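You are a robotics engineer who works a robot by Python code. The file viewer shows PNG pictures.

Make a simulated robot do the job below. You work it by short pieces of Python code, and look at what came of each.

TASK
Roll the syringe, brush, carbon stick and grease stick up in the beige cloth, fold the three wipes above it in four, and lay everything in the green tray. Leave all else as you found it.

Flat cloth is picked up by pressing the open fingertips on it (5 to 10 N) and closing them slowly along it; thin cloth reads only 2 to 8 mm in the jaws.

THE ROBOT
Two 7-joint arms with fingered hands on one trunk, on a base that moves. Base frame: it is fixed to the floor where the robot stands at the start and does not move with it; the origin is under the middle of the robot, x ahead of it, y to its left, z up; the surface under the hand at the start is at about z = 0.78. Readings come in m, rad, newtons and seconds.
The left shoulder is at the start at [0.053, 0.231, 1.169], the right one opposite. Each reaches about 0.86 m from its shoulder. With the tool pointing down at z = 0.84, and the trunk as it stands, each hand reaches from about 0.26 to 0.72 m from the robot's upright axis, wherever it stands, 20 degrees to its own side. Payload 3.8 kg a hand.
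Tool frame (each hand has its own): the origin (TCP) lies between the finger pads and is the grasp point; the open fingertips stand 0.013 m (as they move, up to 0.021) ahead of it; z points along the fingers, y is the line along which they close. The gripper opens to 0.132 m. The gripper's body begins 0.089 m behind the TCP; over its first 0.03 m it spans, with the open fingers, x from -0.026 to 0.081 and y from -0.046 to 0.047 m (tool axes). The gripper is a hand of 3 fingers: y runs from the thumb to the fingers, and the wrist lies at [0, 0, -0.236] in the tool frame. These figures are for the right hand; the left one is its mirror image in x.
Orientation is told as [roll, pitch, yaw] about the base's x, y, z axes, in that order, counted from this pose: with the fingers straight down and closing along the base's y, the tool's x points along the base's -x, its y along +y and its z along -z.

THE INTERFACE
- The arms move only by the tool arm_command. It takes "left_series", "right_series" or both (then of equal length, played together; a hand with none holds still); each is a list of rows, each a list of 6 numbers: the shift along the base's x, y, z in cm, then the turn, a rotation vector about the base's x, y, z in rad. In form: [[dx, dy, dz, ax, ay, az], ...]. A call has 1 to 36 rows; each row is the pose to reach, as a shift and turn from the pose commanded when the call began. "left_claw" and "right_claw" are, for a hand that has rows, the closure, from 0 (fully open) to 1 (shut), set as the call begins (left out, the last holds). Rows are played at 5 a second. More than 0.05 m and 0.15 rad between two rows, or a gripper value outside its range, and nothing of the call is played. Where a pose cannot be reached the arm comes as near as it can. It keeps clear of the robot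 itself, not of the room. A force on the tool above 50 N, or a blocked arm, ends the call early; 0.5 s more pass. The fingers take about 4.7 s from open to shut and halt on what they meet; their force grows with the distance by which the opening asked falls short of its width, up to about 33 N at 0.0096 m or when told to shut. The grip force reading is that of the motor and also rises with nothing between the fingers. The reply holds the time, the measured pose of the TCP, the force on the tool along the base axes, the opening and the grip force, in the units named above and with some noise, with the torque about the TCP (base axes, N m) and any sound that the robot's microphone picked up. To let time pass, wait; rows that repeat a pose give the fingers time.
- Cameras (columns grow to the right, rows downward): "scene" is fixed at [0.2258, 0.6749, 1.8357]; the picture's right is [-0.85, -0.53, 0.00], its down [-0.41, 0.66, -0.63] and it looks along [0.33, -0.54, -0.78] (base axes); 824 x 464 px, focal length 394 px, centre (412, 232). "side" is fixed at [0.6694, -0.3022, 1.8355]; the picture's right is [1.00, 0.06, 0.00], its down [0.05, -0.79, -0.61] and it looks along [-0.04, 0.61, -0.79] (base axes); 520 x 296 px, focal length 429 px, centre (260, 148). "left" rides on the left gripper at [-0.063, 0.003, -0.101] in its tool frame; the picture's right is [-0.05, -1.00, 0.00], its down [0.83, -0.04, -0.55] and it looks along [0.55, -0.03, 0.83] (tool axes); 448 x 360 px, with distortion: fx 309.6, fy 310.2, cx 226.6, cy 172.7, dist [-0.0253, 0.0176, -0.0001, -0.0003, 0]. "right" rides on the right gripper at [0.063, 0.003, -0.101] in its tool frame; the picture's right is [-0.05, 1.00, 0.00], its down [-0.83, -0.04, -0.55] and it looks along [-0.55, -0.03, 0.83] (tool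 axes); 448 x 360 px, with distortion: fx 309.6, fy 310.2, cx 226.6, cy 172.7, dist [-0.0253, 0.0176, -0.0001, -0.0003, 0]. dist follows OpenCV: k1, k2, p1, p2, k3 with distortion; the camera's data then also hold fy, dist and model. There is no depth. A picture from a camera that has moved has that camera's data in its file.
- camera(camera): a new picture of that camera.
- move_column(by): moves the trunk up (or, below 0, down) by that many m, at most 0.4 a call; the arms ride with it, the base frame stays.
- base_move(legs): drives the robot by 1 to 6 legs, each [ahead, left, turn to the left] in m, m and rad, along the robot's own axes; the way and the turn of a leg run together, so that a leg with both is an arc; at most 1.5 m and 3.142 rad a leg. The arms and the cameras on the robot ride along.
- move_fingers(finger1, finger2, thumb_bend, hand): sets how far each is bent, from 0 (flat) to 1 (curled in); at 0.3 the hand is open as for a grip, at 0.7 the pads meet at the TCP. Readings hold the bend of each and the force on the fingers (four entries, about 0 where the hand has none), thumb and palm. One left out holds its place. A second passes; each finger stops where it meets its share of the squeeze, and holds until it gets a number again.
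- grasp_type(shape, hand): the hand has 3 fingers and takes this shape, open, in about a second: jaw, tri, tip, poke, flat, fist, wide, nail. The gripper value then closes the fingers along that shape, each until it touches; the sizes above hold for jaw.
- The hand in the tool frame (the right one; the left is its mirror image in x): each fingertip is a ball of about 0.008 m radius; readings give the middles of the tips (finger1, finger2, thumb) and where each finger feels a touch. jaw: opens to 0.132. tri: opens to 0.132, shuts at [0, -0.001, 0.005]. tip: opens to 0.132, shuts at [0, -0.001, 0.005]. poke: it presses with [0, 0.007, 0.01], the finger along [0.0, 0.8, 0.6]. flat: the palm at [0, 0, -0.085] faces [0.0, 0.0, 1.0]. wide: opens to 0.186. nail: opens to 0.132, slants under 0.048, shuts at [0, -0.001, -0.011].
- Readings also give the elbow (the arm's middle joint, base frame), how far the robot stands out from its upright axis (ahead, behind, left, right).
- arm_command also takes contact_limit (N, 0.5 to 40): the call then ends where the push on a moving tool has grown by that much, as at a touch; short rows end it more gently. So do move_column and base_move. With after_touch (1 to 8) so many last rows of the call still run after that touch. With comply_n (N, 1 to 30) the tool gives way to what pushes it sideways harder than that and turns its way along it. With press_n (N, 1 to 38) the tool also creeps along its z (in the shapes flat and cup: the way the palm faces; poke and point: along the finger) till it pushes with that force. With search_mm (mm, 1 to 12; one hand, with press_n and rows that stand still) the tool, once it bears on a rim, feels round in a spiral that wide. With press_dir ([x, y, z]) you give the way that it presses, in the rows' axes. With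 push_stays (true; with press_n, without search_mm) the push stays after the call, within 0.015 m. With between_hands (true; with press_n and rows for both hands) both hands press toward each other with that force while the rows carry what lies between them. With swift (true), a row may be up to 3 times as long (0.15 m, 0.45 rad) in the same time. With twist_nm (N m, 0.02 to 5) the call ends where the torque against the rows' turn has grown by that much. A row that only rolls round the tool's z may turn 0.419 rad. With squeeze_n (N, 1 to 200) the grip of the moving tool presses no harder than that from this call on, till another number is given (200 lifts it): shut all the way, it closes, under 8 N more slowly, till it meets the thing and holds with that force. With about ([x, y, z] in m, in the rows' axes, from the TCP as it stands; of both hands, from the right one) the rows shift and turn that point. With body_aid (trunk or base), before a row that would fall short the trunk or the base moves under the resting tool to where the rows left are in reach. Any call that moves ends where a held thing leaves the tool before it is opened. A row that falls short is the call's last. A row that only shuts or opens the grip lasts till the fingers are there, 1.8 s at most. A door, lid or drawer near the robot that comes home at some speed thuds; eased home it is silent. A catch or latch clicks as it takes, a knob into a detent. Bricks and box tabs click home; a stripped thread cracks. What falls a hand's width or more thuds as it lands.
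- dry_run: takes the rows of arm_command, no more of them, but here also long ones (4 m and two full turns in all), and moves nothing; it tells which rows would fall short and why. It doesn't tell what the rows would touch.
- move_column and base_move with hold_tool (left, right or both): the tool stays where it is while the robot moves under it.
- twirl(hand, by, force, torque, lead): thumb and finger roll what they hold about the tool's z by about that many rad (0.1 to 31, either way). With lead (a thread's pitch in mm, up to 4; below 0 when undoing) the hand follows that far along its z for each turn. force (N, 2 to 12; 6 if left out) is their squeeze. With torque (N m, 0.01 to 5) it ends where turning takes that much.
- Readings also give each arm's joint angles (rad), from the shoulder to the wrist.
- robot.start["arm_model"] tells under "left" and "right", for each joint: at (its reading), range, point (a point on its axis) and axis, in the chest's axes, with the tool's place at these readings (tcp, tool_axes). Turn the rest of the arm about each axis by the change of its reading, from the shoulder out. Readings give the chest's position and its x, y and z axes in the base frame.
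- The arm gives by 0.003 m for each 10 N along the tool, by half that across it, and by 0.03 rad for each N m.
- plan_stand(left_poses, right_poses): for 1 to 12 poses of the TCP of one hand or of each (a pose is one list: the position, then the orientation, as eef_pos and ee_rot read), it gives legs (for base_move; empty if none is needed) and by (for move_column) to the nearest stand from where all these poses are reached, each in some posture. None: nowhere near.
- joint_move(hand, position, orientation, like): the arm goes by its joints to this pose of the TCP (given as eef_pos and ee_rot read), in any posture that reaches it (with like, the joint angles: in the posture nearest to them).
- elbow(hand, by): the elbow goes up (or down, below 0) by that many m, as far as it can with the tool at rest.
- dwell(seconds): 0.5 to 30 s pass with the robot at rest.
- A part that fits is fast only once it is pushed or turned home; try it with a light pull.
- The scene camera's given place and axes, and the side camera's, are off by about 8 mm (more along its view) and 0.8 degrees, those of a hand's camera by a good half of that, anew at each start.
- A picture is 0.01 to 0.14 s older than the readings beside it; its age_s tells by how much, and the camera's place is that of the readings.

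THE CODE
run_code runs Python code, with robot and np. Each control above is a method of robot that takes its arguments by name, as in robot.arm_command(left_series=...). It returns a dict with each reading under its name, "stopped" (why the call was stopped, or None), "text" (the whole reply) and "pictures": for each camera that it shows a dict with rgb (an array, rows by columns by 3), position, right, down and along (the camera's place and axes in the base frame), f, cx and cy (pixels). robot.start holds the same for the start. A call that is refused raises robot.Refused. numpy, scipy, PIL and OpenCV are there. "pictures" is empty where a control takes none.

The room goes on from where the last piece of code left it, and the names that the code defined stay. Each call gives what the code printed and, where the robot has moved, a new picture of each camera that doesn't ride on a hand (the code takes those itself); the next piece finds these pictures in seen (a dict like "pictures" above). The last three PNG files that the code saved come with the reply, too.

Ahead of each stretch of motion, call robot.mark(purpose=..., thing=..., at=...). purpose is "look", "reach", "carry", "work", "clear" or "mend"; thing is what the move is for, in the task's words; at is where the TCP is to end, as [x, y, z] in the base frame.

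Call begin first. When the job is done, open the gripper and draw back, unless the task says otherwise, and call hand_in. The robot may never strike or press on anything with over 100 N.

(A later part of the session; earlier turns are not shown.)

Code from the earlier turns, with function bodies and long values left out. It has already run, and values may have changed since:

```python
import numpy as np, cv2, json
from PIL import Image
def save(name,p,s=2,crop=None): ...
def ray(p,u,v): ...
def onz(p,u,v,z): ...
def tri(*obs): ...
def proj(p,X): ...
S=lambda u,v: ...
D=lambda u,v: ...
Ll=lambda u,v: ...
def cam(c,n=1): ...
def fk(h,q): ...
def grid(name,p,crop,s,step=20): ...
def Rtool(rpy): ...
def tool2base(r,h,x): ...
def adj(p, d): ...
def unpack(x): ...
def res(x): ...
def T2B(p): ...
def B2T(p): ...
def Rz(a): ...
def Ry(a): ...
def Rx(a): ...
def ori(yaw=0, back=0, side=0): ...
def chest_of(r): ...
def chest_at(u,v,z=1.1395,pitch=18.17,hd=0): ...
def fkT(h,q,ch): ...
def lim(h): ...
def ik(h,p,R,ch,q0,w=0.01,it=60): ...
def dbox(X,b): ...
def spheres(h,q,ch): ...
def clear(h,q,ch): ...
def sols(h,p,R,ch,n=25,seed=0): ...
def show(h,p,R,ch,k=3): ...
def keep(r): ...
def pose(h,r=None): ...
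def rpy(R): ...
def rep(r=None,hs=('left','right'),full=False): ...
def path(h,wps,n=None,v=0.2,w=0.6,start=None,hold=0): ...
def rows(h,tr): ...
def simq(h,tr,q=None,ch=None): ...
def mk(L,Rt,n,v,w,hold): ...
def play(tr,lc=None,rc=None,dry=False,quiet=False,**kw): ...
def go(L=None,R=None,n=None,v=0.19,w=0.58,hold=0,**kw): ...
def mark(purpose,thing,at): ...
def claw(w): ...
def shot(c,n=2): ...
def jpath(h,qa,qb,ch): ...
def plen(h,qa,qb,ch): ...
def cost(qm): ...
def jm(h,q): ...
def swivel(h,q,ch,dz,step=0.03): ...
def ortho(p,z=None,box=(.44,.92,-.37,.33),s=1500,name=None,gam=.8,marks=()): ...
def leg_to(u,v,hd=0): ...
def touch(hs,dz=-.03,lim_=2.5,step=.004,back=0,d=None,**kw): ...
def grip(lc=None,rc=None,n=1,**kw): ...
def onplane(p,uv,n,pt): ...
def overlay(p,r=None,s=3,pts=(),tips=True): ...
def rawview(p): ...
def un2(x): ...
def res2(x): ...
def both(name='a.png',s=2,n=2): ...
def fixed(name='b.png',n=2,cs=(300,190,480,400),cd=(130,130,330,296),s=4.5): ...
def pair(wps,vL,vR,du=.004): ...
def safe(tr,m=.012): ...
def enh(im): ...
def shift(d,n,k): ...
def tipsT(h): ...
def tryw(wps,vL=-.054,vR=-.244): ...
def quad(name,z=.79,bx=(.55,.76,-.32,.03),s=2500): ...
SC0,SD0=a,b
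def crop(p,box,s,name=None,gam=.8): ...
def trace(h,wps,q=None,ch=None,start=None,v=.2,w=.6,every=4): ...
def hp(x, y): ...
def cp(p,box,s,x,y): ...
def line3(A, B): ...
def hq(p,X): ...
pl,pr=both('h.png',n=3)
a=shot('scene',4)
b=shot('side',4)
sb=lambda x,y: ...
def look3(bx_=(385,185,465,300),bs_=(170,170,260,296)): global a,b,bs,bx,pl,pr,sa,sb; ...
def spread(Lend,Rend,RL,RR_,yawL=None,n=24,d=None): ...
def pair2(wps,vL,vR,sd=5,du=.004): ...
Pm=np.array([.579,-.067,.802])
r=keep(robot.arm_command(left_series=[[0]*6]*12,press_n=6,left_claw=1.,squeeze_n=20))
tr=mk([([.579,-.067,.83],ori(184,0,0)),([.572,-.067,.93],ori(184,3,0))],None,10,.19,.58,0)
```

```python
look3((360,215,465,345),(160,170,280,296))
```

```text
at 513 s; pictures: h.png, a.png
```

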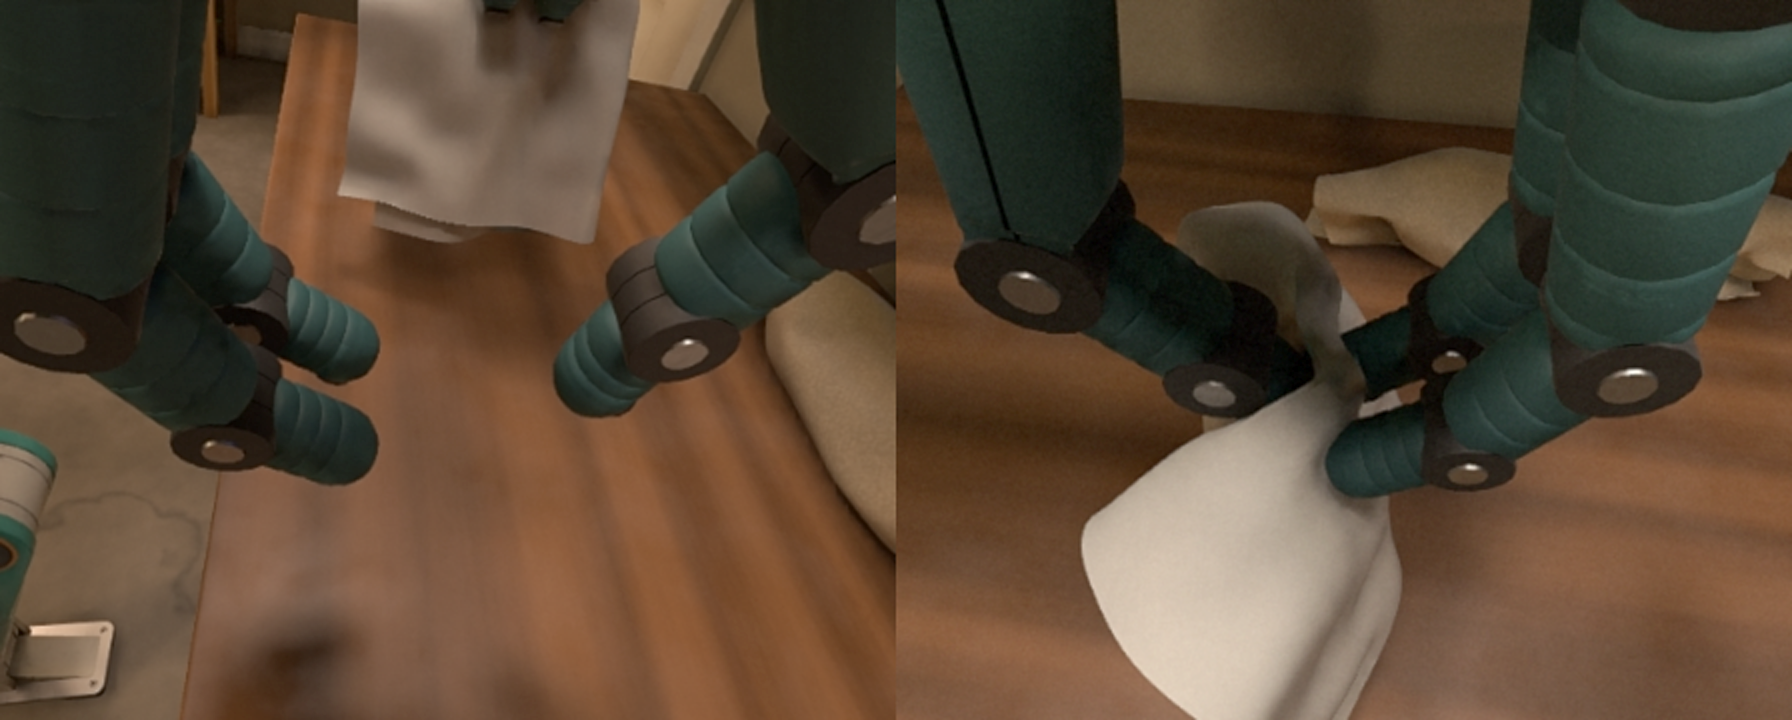

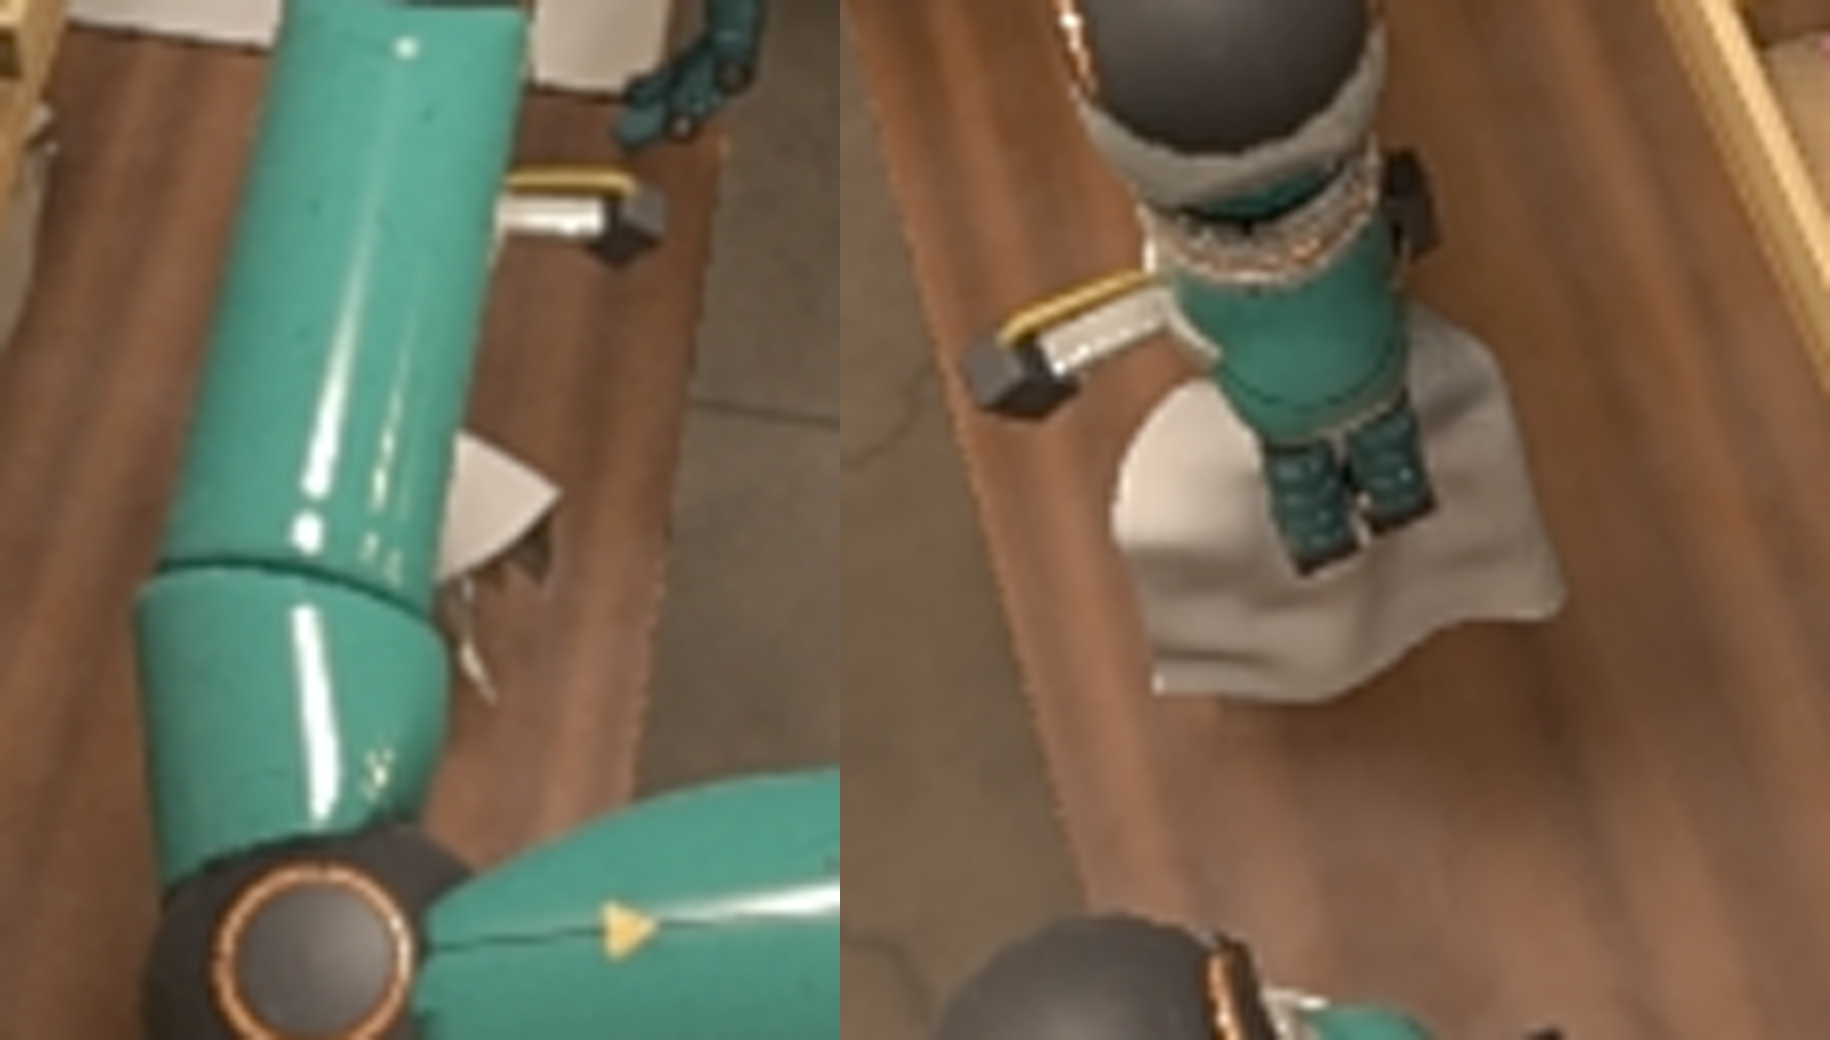

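```python
print('bottom corners',tri(hp(338,194),sb(1155,692)),tri(hp(592,243),sb(1562,608)))
A=ortho(SC0,1.215,box=(.63,.93,-.04,.35),s=2200);B=ortho(SD0,1.215,box=(.63,.93,-.04,.35),s=2200)
A2=ortho(SC0,1.163,box=(.63,.93,-.04,.35),s=2200);B2=ortho(SD0,1.163,box=(.63,.93,-.04,.35),s=2200)
Image.fromarray(np.vstack([np.hstack([A,B]),np.hstack([A2,B2])])).save('o.png')
W=[([.545,-.03,1.03],ori(200,8,0)),([.535,.04,1.17],ori(228,16,0)),([.56,.11,1.29],ori(252,27,0)),([.66,.17,1.34],ori(266,36,0)),([.78,.215,1.325],ori(270,40,0)),([.845,.222,1.29],ori(270,40,0))]
q,t=trace('left',W,v=.22,w=.6,every=3)
trace('left',[([.862,.222,1.26],ori(270,40,0)),([.785,.222,1.19],ori(270,42,0)),([.75,.222,1.20],ori(270,40,0))],q=q,start=t[-1],every=2)
```

```text
bottom corners (array([ 0.5096, -0.074 ,  0.8304]), [0.0005005115780118308, 0.0005005115780119936]) (array([ 0.632 , -0.0911,  0.8344]), [0.0007922255023595855, 0.0007922255023595831])
   0 [ 0.57  -0.064  0.934] [ 1.65  0.71 -1.07  1.96  1.48 -1.74  0.09] elb [0.53 0.23 1.12] (0.054, 'shelf') 0.0001
   3 [ 0.547 -0.036  1.014] [ 1.76  0.82 -0.94  2.11  1.63 -1.84  0.39] elb [0.52 0.25 1.17] (0.076, 'shelf') 0.0
   6 [0.537 0.008 1.11 ] [ 1.9   0.98 -0.79  2.15  1.82 -1.94  0.68] elb [0.5  0.29 1.23] (0.102, 'shelf') 0.0
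   9 [0.537 0.056 1.2  ] [ 2.09  1.16 -0.76  2.07  1.94 -1.99  0.85] elb [0.46 0.32 1.28] (0.14, 'tray') 0.0
   12 [0.558 0.107 1.286] [ 2.33  1.33 -0.92  1.9   1.92 -1.99  0.87] elb [0.4  0.35 1.33] (0.183, 'tray') 0.0
   15 [0.65  0.165 1.339] [ 2.34  1.34 -0.97  1.6   1.65 -1.92  0.73] elb [0.4  0.35 1.33] (0.179, 'tray') 0.0
   18 [0.763 0.211 1.329] [ 2.24  1.26 -1.03  1.28  1.47 -1.71  0.51] elb [0.43 0.33 1.31] (0.148, 'tray') 0.0
   21 [0.84  0.222 1.294] [ 2.18  1.13 -1.07  1.02  1.4  -1.55  0.37] elb [0.46 0.3  1.3 ] (0.085, 'wall') 0.0
   22 [0.845 0.222 1.29 ] [ 2.18  1.12 -1.08  1.    1.39 -1.54  0.36] elb [0.46 0.3  1.3 ] (0.08, 'wall') 0.0001
left 23 worst (0.054, 'shelf')
   0 [0.853 0.222 1.28 ] [ 2.16  1.11 -1.08  0.99  1.39 -1.52  0.36] elb [0.47 0.3  1.29] (0.072, 'wall') 0.0002
   2 [0.847 0.222 1.228] [ 2.03  1.21 -1.07  1.23  1.39 -1.43  0.49] elb [0.46 0.33 1.26] (0.046, 'tray') 0.0001
   4 [0.788 0.222 1.19 ] [ 1.91  1.42 -1.04  1.63  1.4  -1.38  0.69] elb [0.41 0.38 1.25] (0.007, 'tray') 0.0
   6 [0.75  0.222 1.2  ] [ 1.93  1.49 -1.02  1.73  1.47 -1.46  0.72] elb [0.39 0.4  1.25] (0.019, 'tray') 0.0
left 7 worst (0.007, 'tray')
at 513 s; pictures: o.png
```

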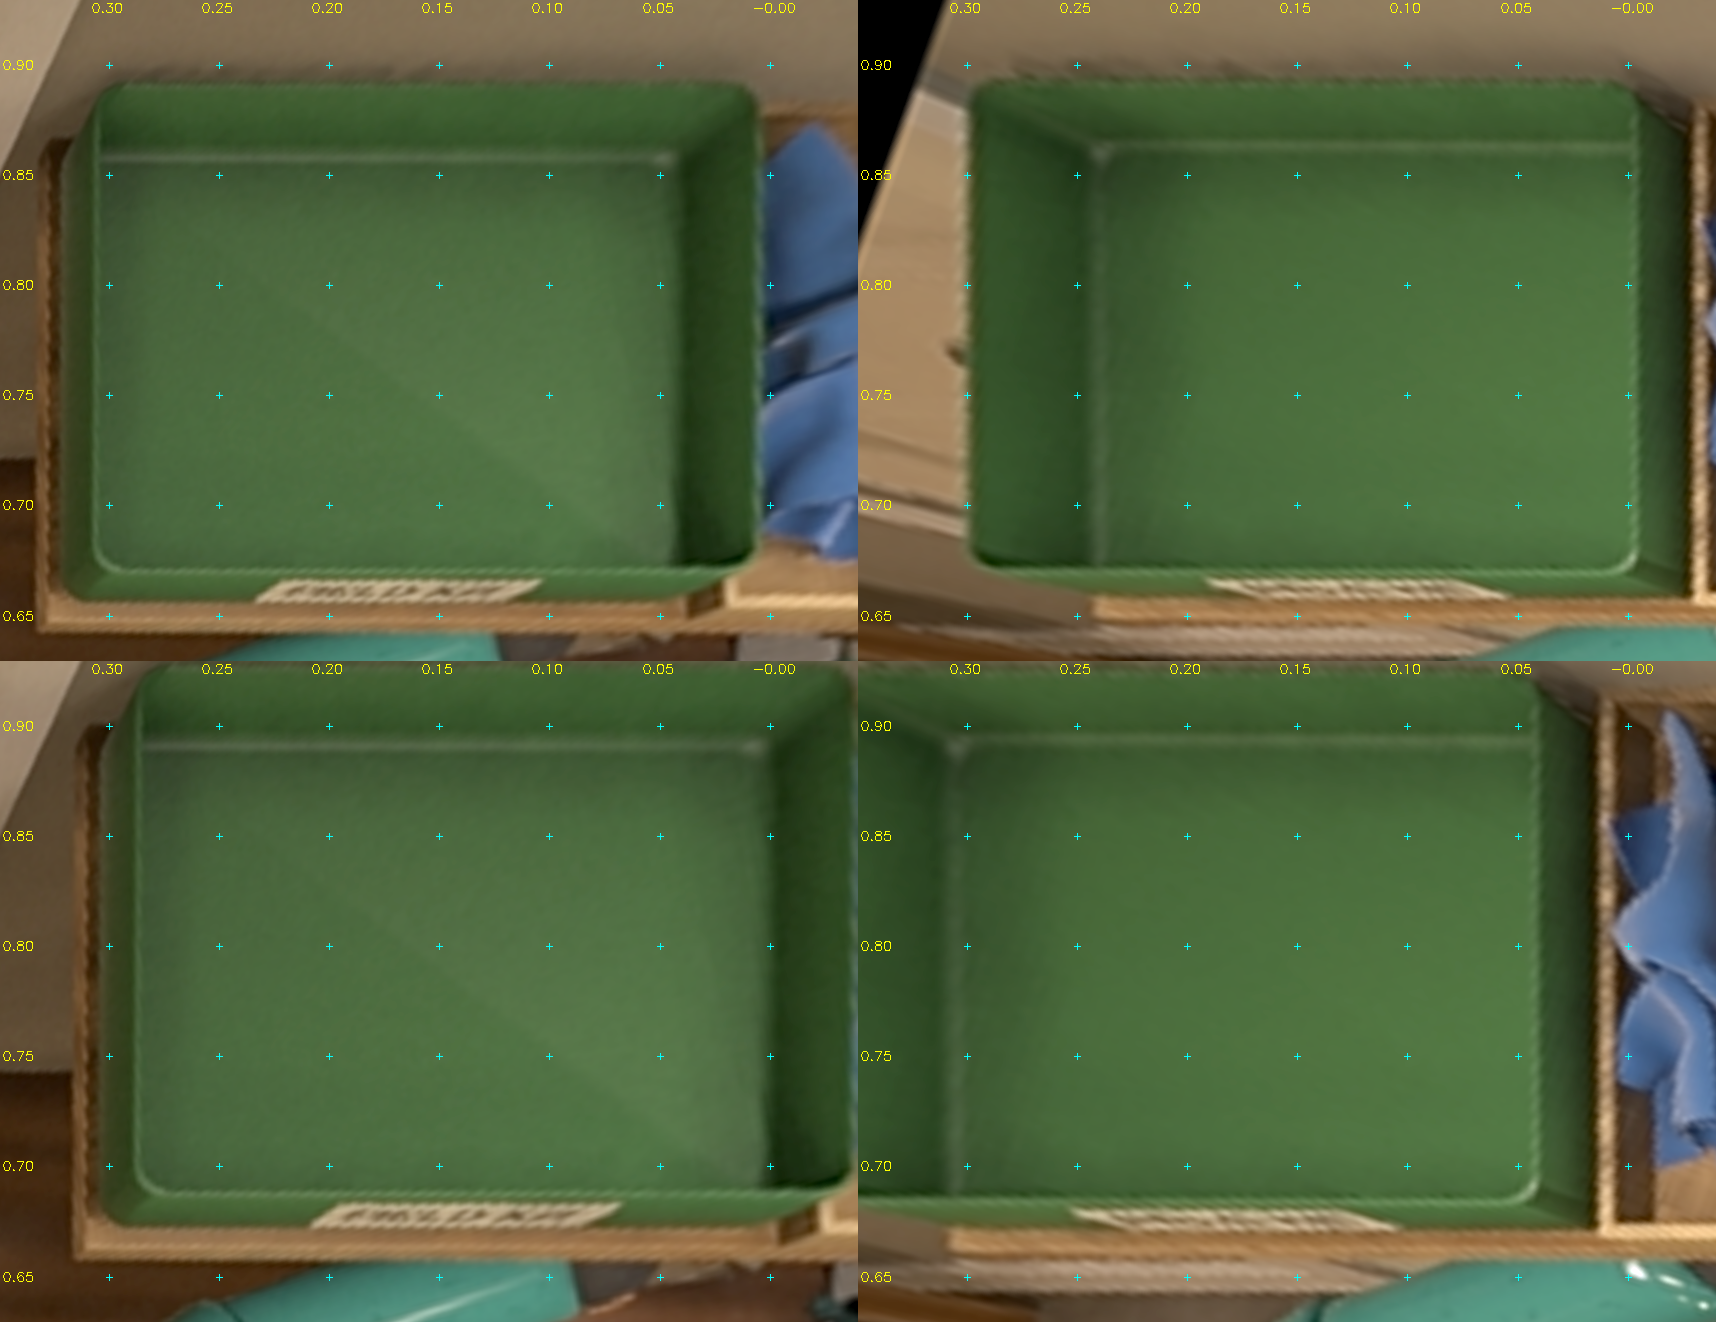

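```python
W=[([.548,-.03,1.03],ori(200,10,0)),([.54,.04,1.17],ori(228,20,0)),([.565,.11,1.29],ori(252,31,0)),([.66,.17,1.34],ori(268,38,0)),([.78,.218,1.33],ori(272,40,0)),([.852,.225,1.285],ori(272,40,0))]
tr=mk(W,None,26,.19,.58,0)
if safe(tr):
    mark('carry','white wipe',[.79,.225,1.19]);play(tr)
```

```text
sim left 26 (array([ 2.14,  1.09, -1.01,  0.97,  1.35, -1.55,  0.37]), array([0.47, 0.3 , 1.29]), (0.059, 'shelf'), np.float64(0.0))
t 518.7 stopped None 
  left [0.852  0.2247 1.2839] z [ 0.64  0.   -0.77] y [0.77 0.03 0.64] F [-0.5  0.1  0.4] w 0.0012 gf 20.0 ff [0.0, 0.0, 0.1, 0.0, 0.0, 0.0] 
     q [ 2.23  1.13 -1.22  0.98  1.48 -1.47  0.39] elb [0.46 0.3  1.3 ] (0.073, 'wall')
  >> left joints allow a turn about the tool's z of: [3.316, -2.618]
at 519 s; pictures: scene, side
```

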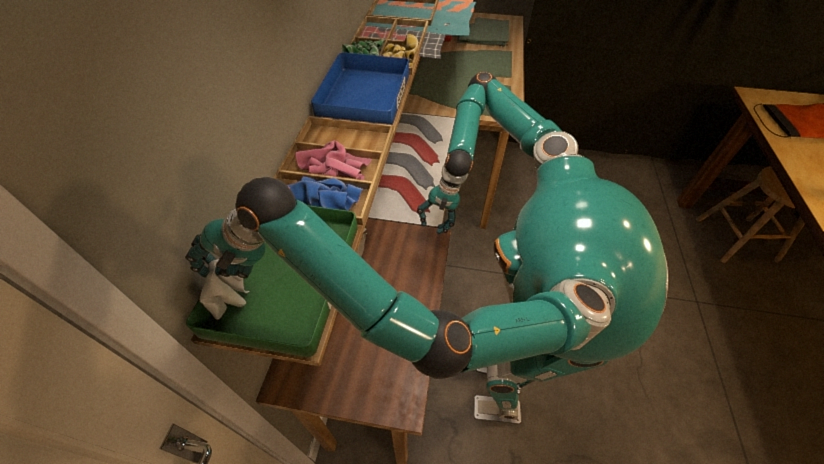

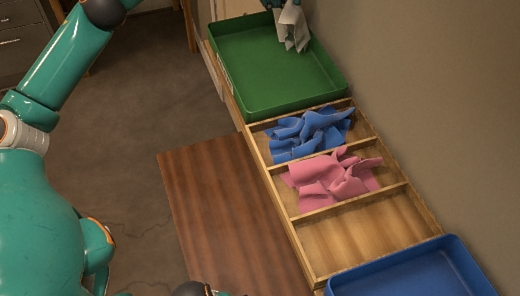

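```python
def lookT():
    global pl,a,b,sa,sb
    pl=shot('left',3);a=shot('scene',4);b=shot('side',4);bx=(175,185,375,365);bs=(195,0,365,135)
    A=crop(a,bx,4.5);k=A.shape[0]/135;B=crop(b,bs,k);w=A.shape[1];n=min(len(A),len(B))
    Image.fromarray(np.hstack([A[:n],B[:n]])).save('a.png')
    sb=lambda x,y: cp(b,bs,k,x-w,y);sa=lambda x,y: cp(a,bx,4.5,x,y)
    im=cv2.resize(pl['rgb'],None,fx=2,fy=2,interpolation=cv2.INTER_CUBIC)
    Image.fromarray((255*(im/255.)**.8).astype(np.uint8)[::-1,::-1]).save('h.png')
lp=lambda x,y:(pl,447.75-x/2,359.75-y/2)
lookT()
```

```text
at 519 s; pictures: a.png, h.png
```

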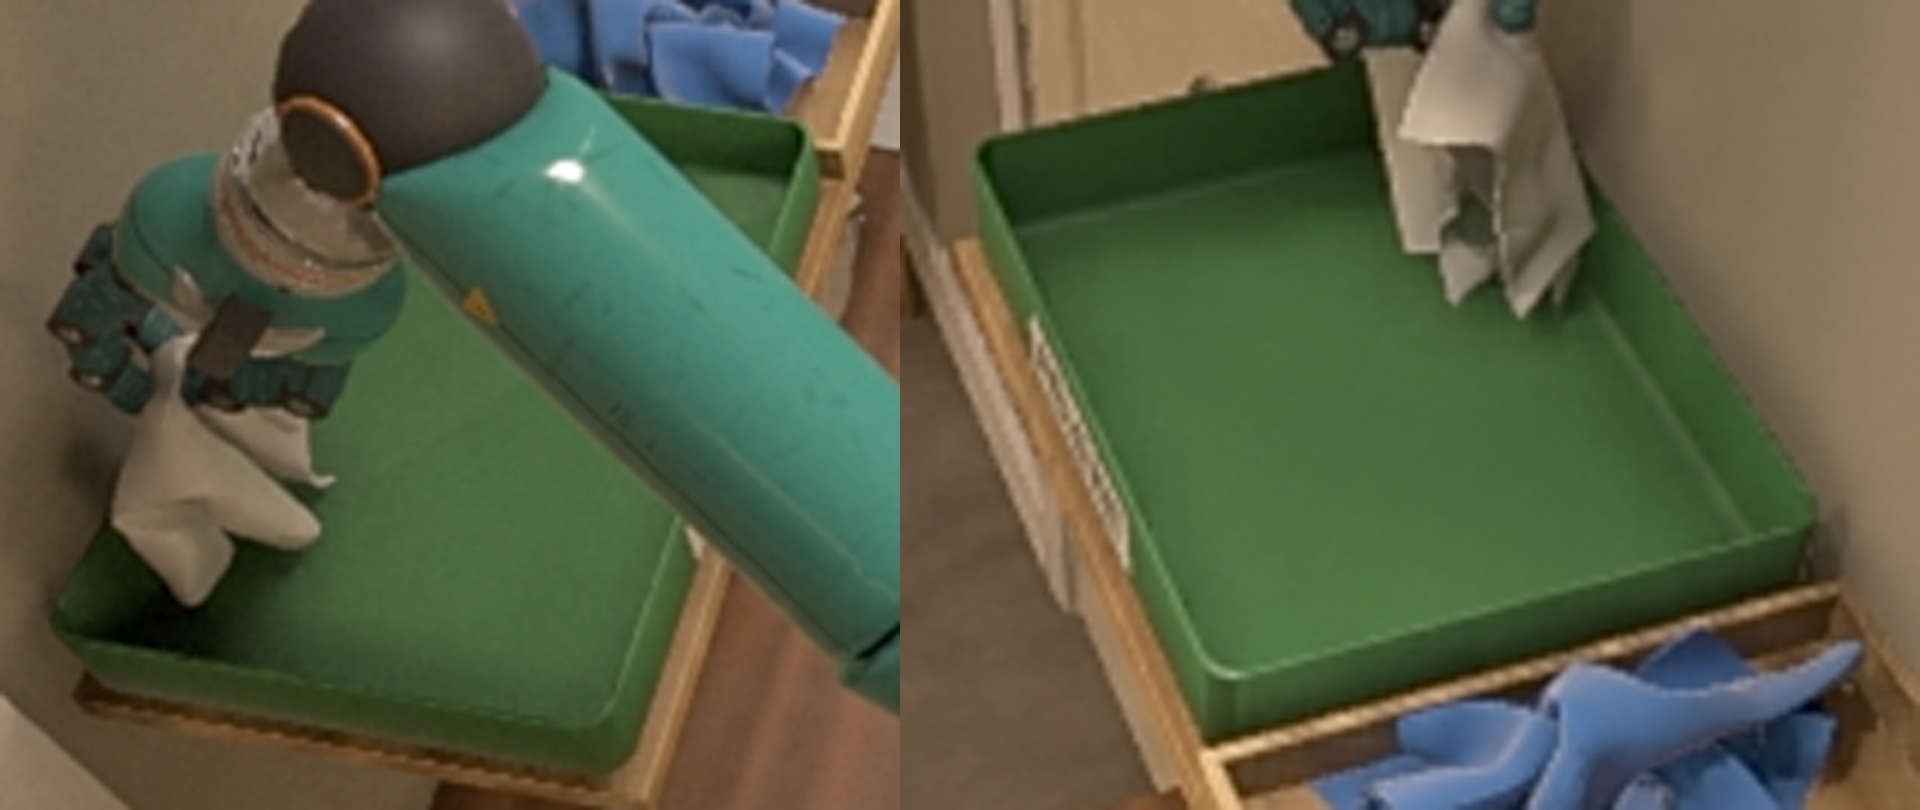

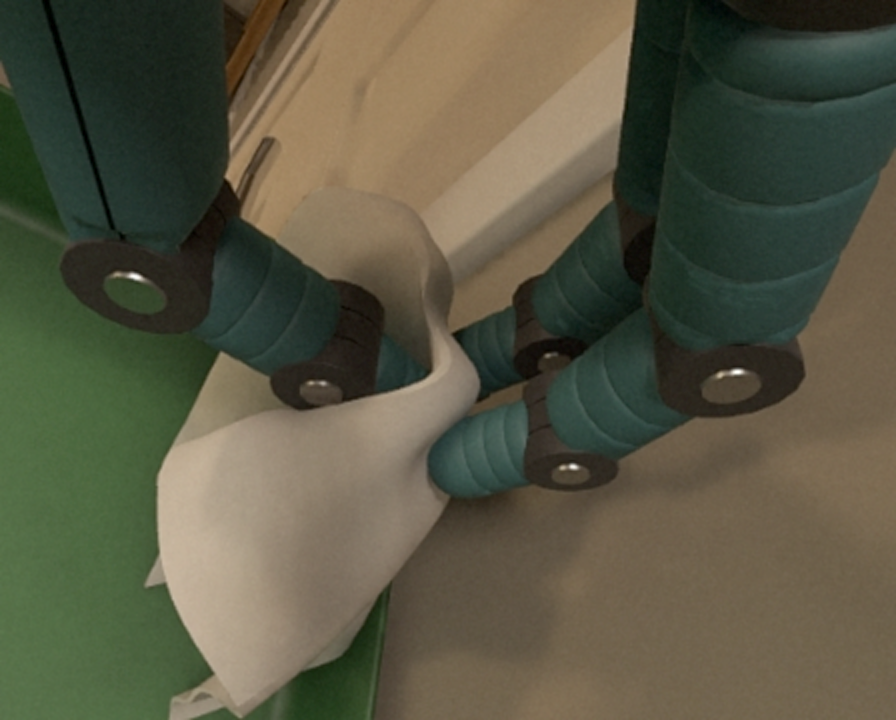

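```python
a=shot('scene',8);b=shot('side',8)
A=crop(a,(185,255,265,330),12);B=crop(b,(262,0,322,60),15)
Image.fromarray((255*(np.hstack([A,B])/255.)**.75).astype(np.uint8)).save('c.png')
print(tri(sa(330,482),sb(1453,303),lp(172,700)))
print(tri(sa(315,535),sb(1407,250),lp(147,586)))
print(tri(sb(1400,135),lp(240,714)))
print(tri(sb(1592,230),lp(340,655)))
for z in(1.18,1.19,1.2): print(z,onz(*sa(187,603),z),onz(*sa(315,535),z),onz(*sb(1521,316),z))
```

```text
(array([0.8457, 0.1887, 1.1642]), [0.011993492657888781, 0.01086883327771646, 0.019642831934109085])
(array([0.8345, 0.2173, 1.1683]), [0.010499836884974537, 0.011033548074326908, 0.017889957648259538])
(array([0.8118, 0.1652, 1.2825]), [0.013104259521643605, 0.013104259521643598])
(array([0.8922, 0.1885, 1.1947]), [0.0006993171547489351, 0.000699317154748966])
1.18 [0.8635 0.2718 1.18  ] [0.8261 0.2342 1.18  ] [0.8545 0.1667 1.18  ]
1.19 [0.8573 0.2758 1.19  ] [0.8205 0.2388 1.19  ] [0.8491 0.1559 1.19  ]
1.2 [0.8512 0.2798 1.2   ] [0.815  0.2433 1.2   ] [0.8437 0.1451 1.2   ]
at 519 s; pictures: c.png
```

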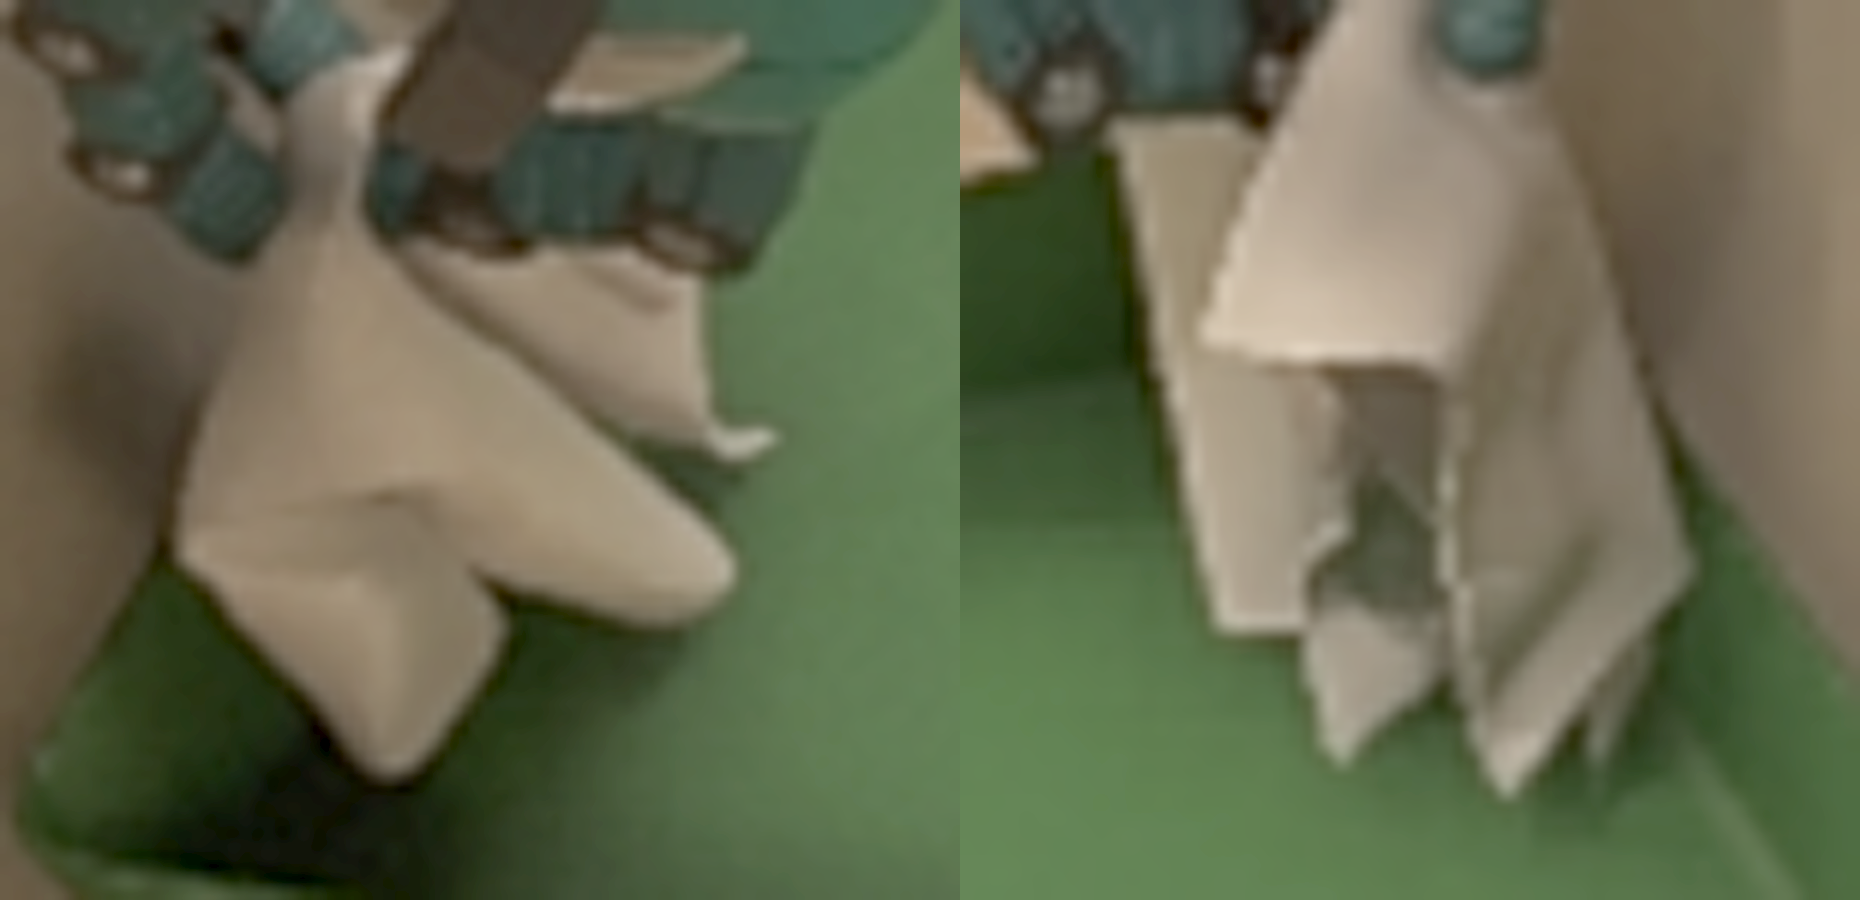

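```python
p,R=pose('left')
for o in [(lp(135,292),sb(1345,38)),(lp(322,392),sb(1430,35))]:
    X=tri(*o);print(X,R.T@(X[0]-p))
# ray intersect with tool plane x=-0.008
for nm,px,x0 in [('big',(135,292),-.009),('mid',(322,392),-.008),('fbig',(731,386),-.021),('fmid',(571,473),-.02)]:
    o,d=ray(*lp(*px));o=R.T@(o-p);d=R.T@d;print(nm,np.round(o+d*(x0-o[0])/d[0],4))
# opened 0.061 (earlier left picture): same camera geometry
for nm,px,x0 in [('big61',(900-896,262),-.009),('mid61',(1073-896,380),-.008),('big34',(944-896,271),-.009),('mid34',(1131-896,387),-.008)]:
    o,d=ray(*lp(*px));o=R.T@(o-p);d=R.T@d;print(nm,np.round(o+d*(x0-o[0])/d[0],4))
for nm,px in dict(rimfar=(390,590),rimfar2=(378,715)).items(): print(nm,onz(*lp(*px),1.218))
```

```text
(array([0.7944, 0.2104, 1.2903]), [0.0010872309167356926, 0.0010872309167356368]) [-0.0131 -0.0404 -0.042 ]
(array([0.8304, 0.2169, 1.2783]), [0.0012047246219776052, 0.0012047246219781178]) [-0.0073 -0.0204 -0.0096]
big [-0.009  -0.0439 -0.0385]
mid [-0.008  -0.021  -0.0117]
fbig [-0.021   0.0381 -0.0405]
fmid [-0.02    0.0233 -0.0097]
big61 [-0.009  -0.0604 -0.0436]
mid61 [-0.008  -0.0472 -0.013 ]
big34 [-0.009  -0.0549 -0.0421]
mid34 [-0.008  -0.0369 -0.0117]
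rimfar [0.8904 0.2041 1.218 ]
rimfar2 [0.8918 0.1725 1.218 ]
at 519 s; pictures: none, as the robot has not moved
```

```python
W=[([.848,.226,1.268],ori(272,40,0)),([.826,.226,1.245],ori(272,39,0)),([.80,.226,1.213],ori(272,38,0)),([.779,.226,1.191],ori(272,36,0))]
tr=mk(W,None,11,.19,.58,0);safe(tr)
mark('carry','white wipe',[.779,.226,1.191]);play(tr)
lookT()
```

```text
sim left 11 (array([ 2.06,  1.41, -1.22,  1.55,  1.53, -1.42,  0.67]), array([0.41, 0.38, 1.27]), (0.015, 'tray'), np.float64(0.0002))
t 521.6 stopped None 
  left [0.7783 0.2256 1.1915] z [ 0.59 -0.   -0.8 ] y [0.8  0.04 0.59] F [-0.3  0.2  0.7] w 0.0012 gf 19.8 ff [0.0, 0.1, 0.0, 0.0, 0.1, 0.1] 
     q [ 2.05  1.42 -1.21  1.56  1.53 -1.41  0.68] elb [0.41 0.38 1.27] (0.016, 'tray')
  >> left joints allow a turn about the tool's z of: [3.665, -2.269]
at 522 s; pictures: scene, side, a.png, h.png
```

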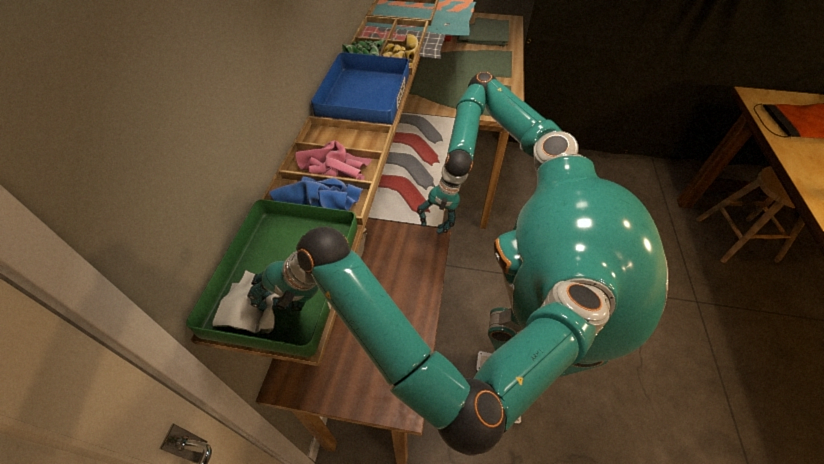

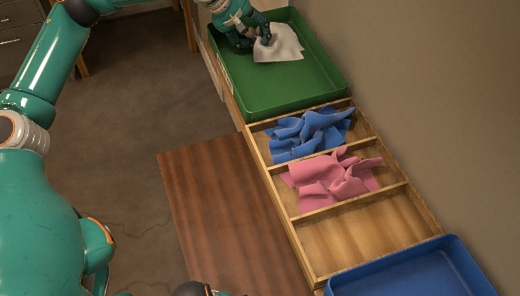

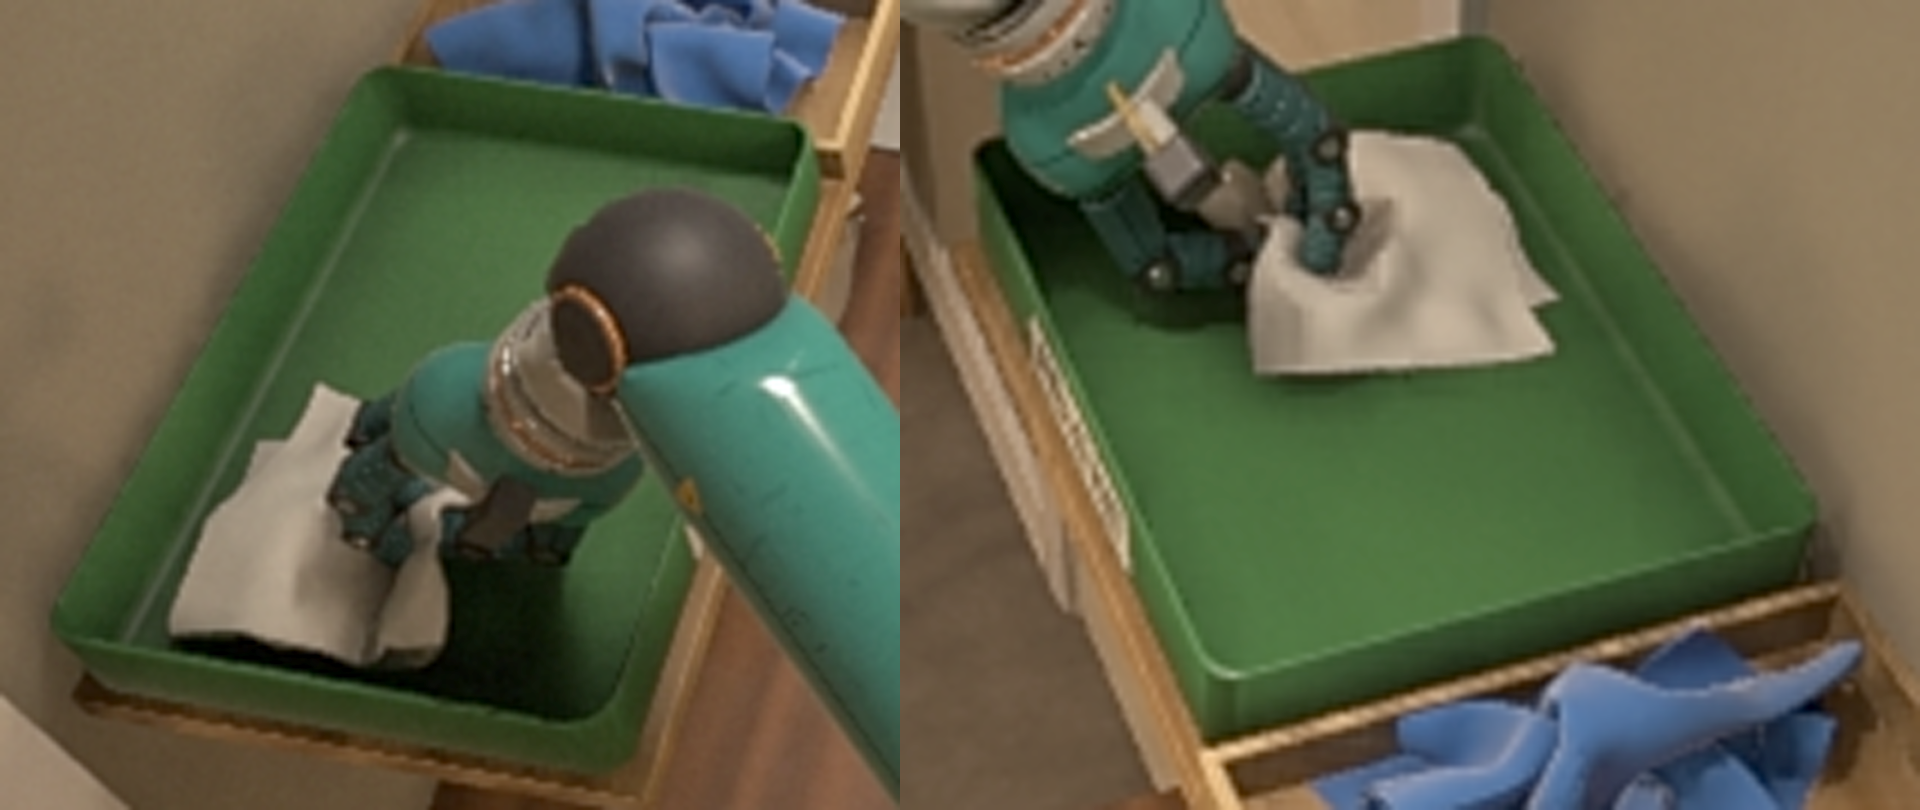

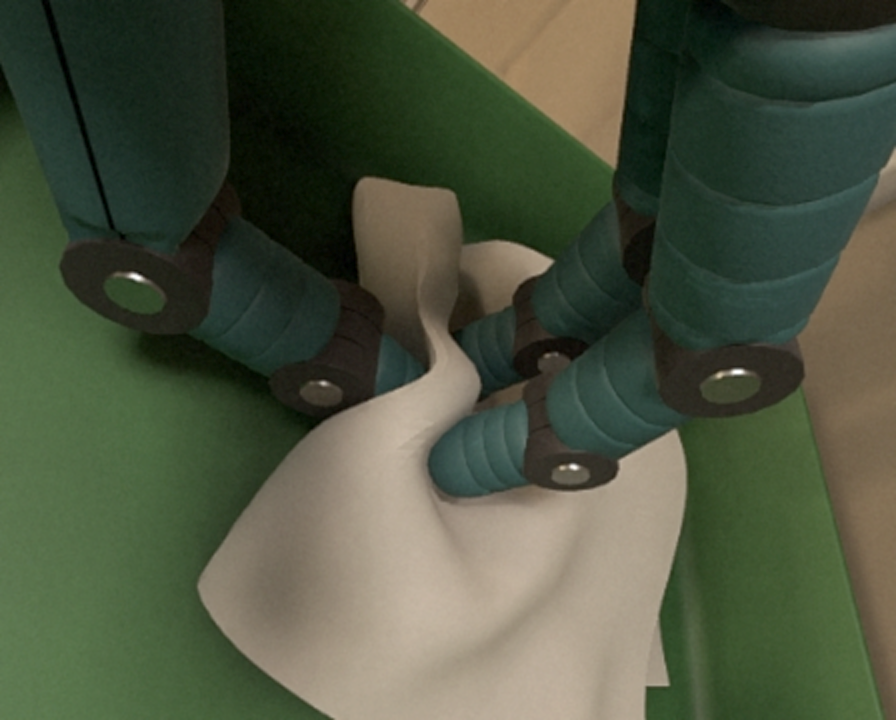

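```python
W=[([.777,.226,1.195],ori(272,36,0)),([.768,.226,1.200],ori(272,35,0))]
tr=mk(W,None,7,.19,.58,0)
mark('clear','white wipe',[.74,.2,1.28]);play(tr,lc=claw(.036))
lookT()
```

```text
t 523.5 stopped None 
  left [0.7681 0.2264 1.1997] z [ 0.57  0.   -0.82] y [0.82 0.03 0.57] F [-0.6  0.4  0.3] w 0.0374 gf 0.1 ff [0.0, 0.0, 0.0, 0.0, 0.0, 0.0] 
     q [ 2.08  1.42 -1.2   1.55  1.55 -1.47  0.66] elb [0.41 0.38 1.27] (0.025, 'tray')
  >> left joints allow a turn about the tool's z of: [3.665, -2.269]
at 524 s; pictures: scene, side, a.png, h.png
```

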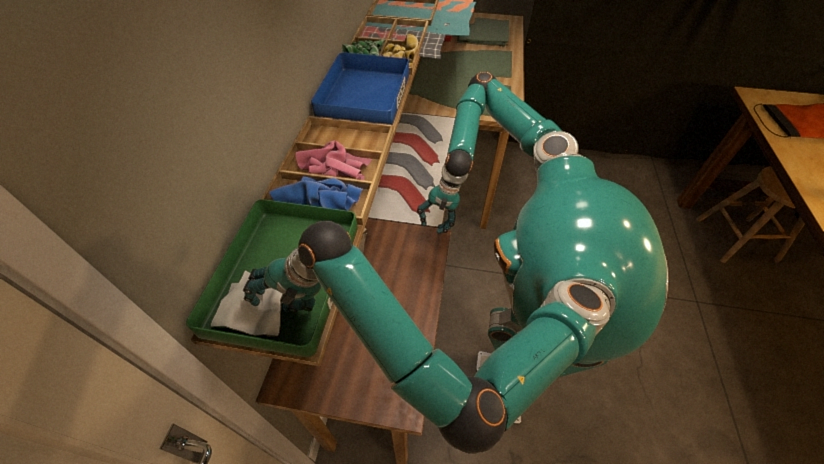

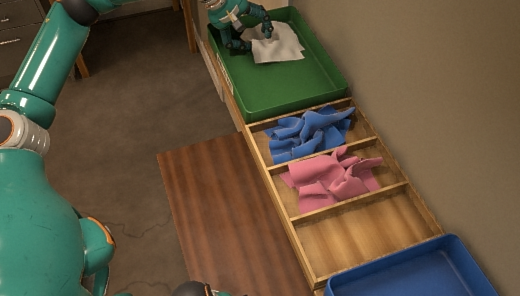

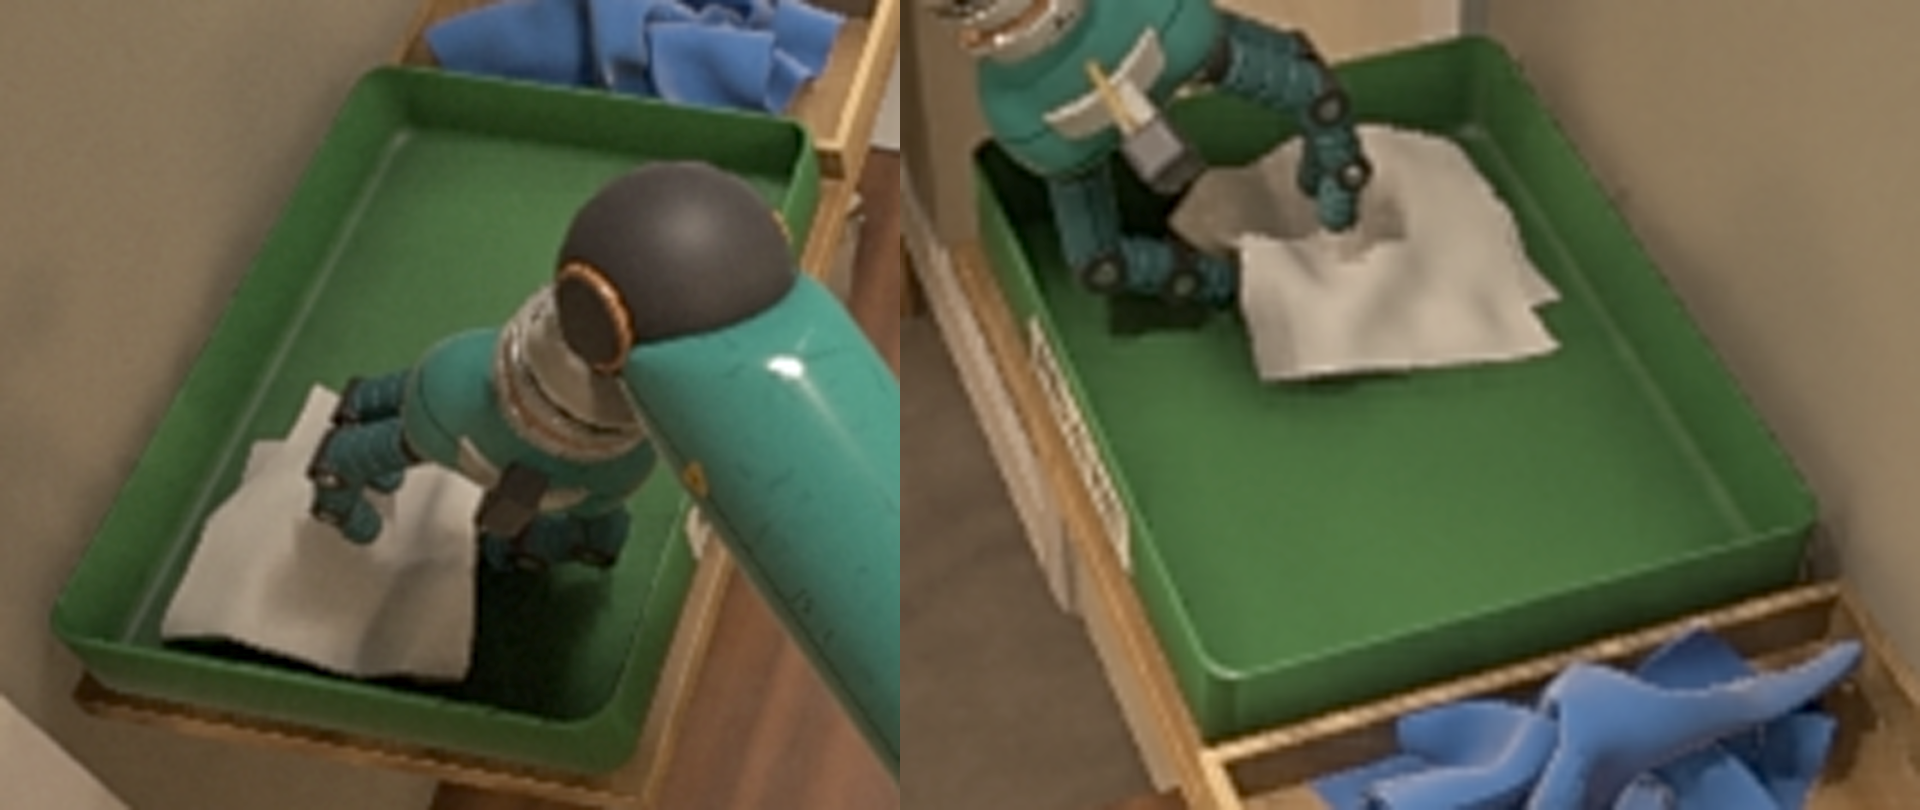

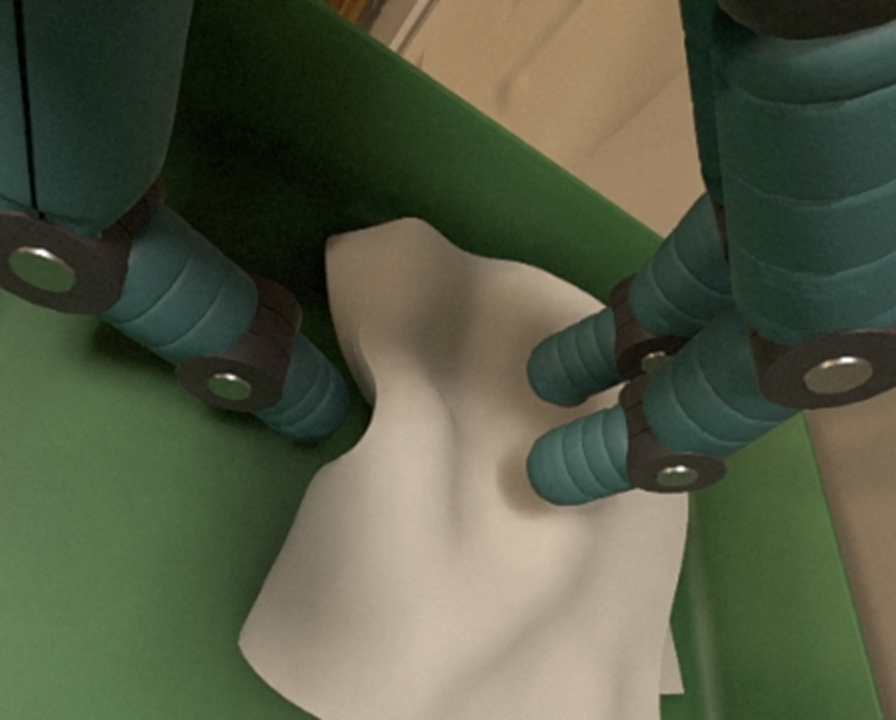

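```python
a=shot('scene',8);b=shot('side',8);pl=shot('left',4)
A=crop(a,(200,260,300,345),10);B=crop(b,(240,10,315,74),850/64)
Image.fromarray((255*(np.hstack([A,B[:850]])/255.)**.8).astype(np.uint8)).save('c.png')
print('crease R end',tri(lp(239,641),sb(1263,379)))
print('crease L end',tri(lp(328,238),sa(468,680),sb(1172,218)))
print('crease L top',tri(lp(413,217),sb(1215,172)))
print('mid ridge',tri(lp(370,425),sb(1243,235),sa(480,490)))
print('far L',tri(sa(162,637),sb(1452,143)))
print('far R top',tri(sa(318,385),sb(1558,348)),tri(sa(255,441),sb(1560,298),lp(683,693)))
```

```text
crease R end (array([0.7515, 0.1797, 1.1673]), [0.0010892316263215614, 0.0010892316263216252])
crease L end (array([0.7465, 0.2798, 1.1705]), [0.00043993613720702405, 0.0022907290520450506, 0.0026915826734750002])
crease L top (array([0.7977, 0.3732, 1.1144]), [0.0015913641791041378, 0.001591364179104017])
mid ridge (array([0.7552, 0.2143, 1.2054]), [0.004152884779998662, 0.003944303750212597, 0.000877680037201839])
far L (array([0.8724, 0.2843, 1.1733]), [0.001705139180555731, 0.0017051391805560539])
far R top (array([0.8658, 0.1571, 1.1673]), [0.0014288443543221069, 0.0014288443543218634]) (array([0.8812, 0.1883, 1.1649]), [0.0008864925723252096, 0.0006369132679925164, 0.0008183489783152459])
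at 524 s; pictures: c.png
```

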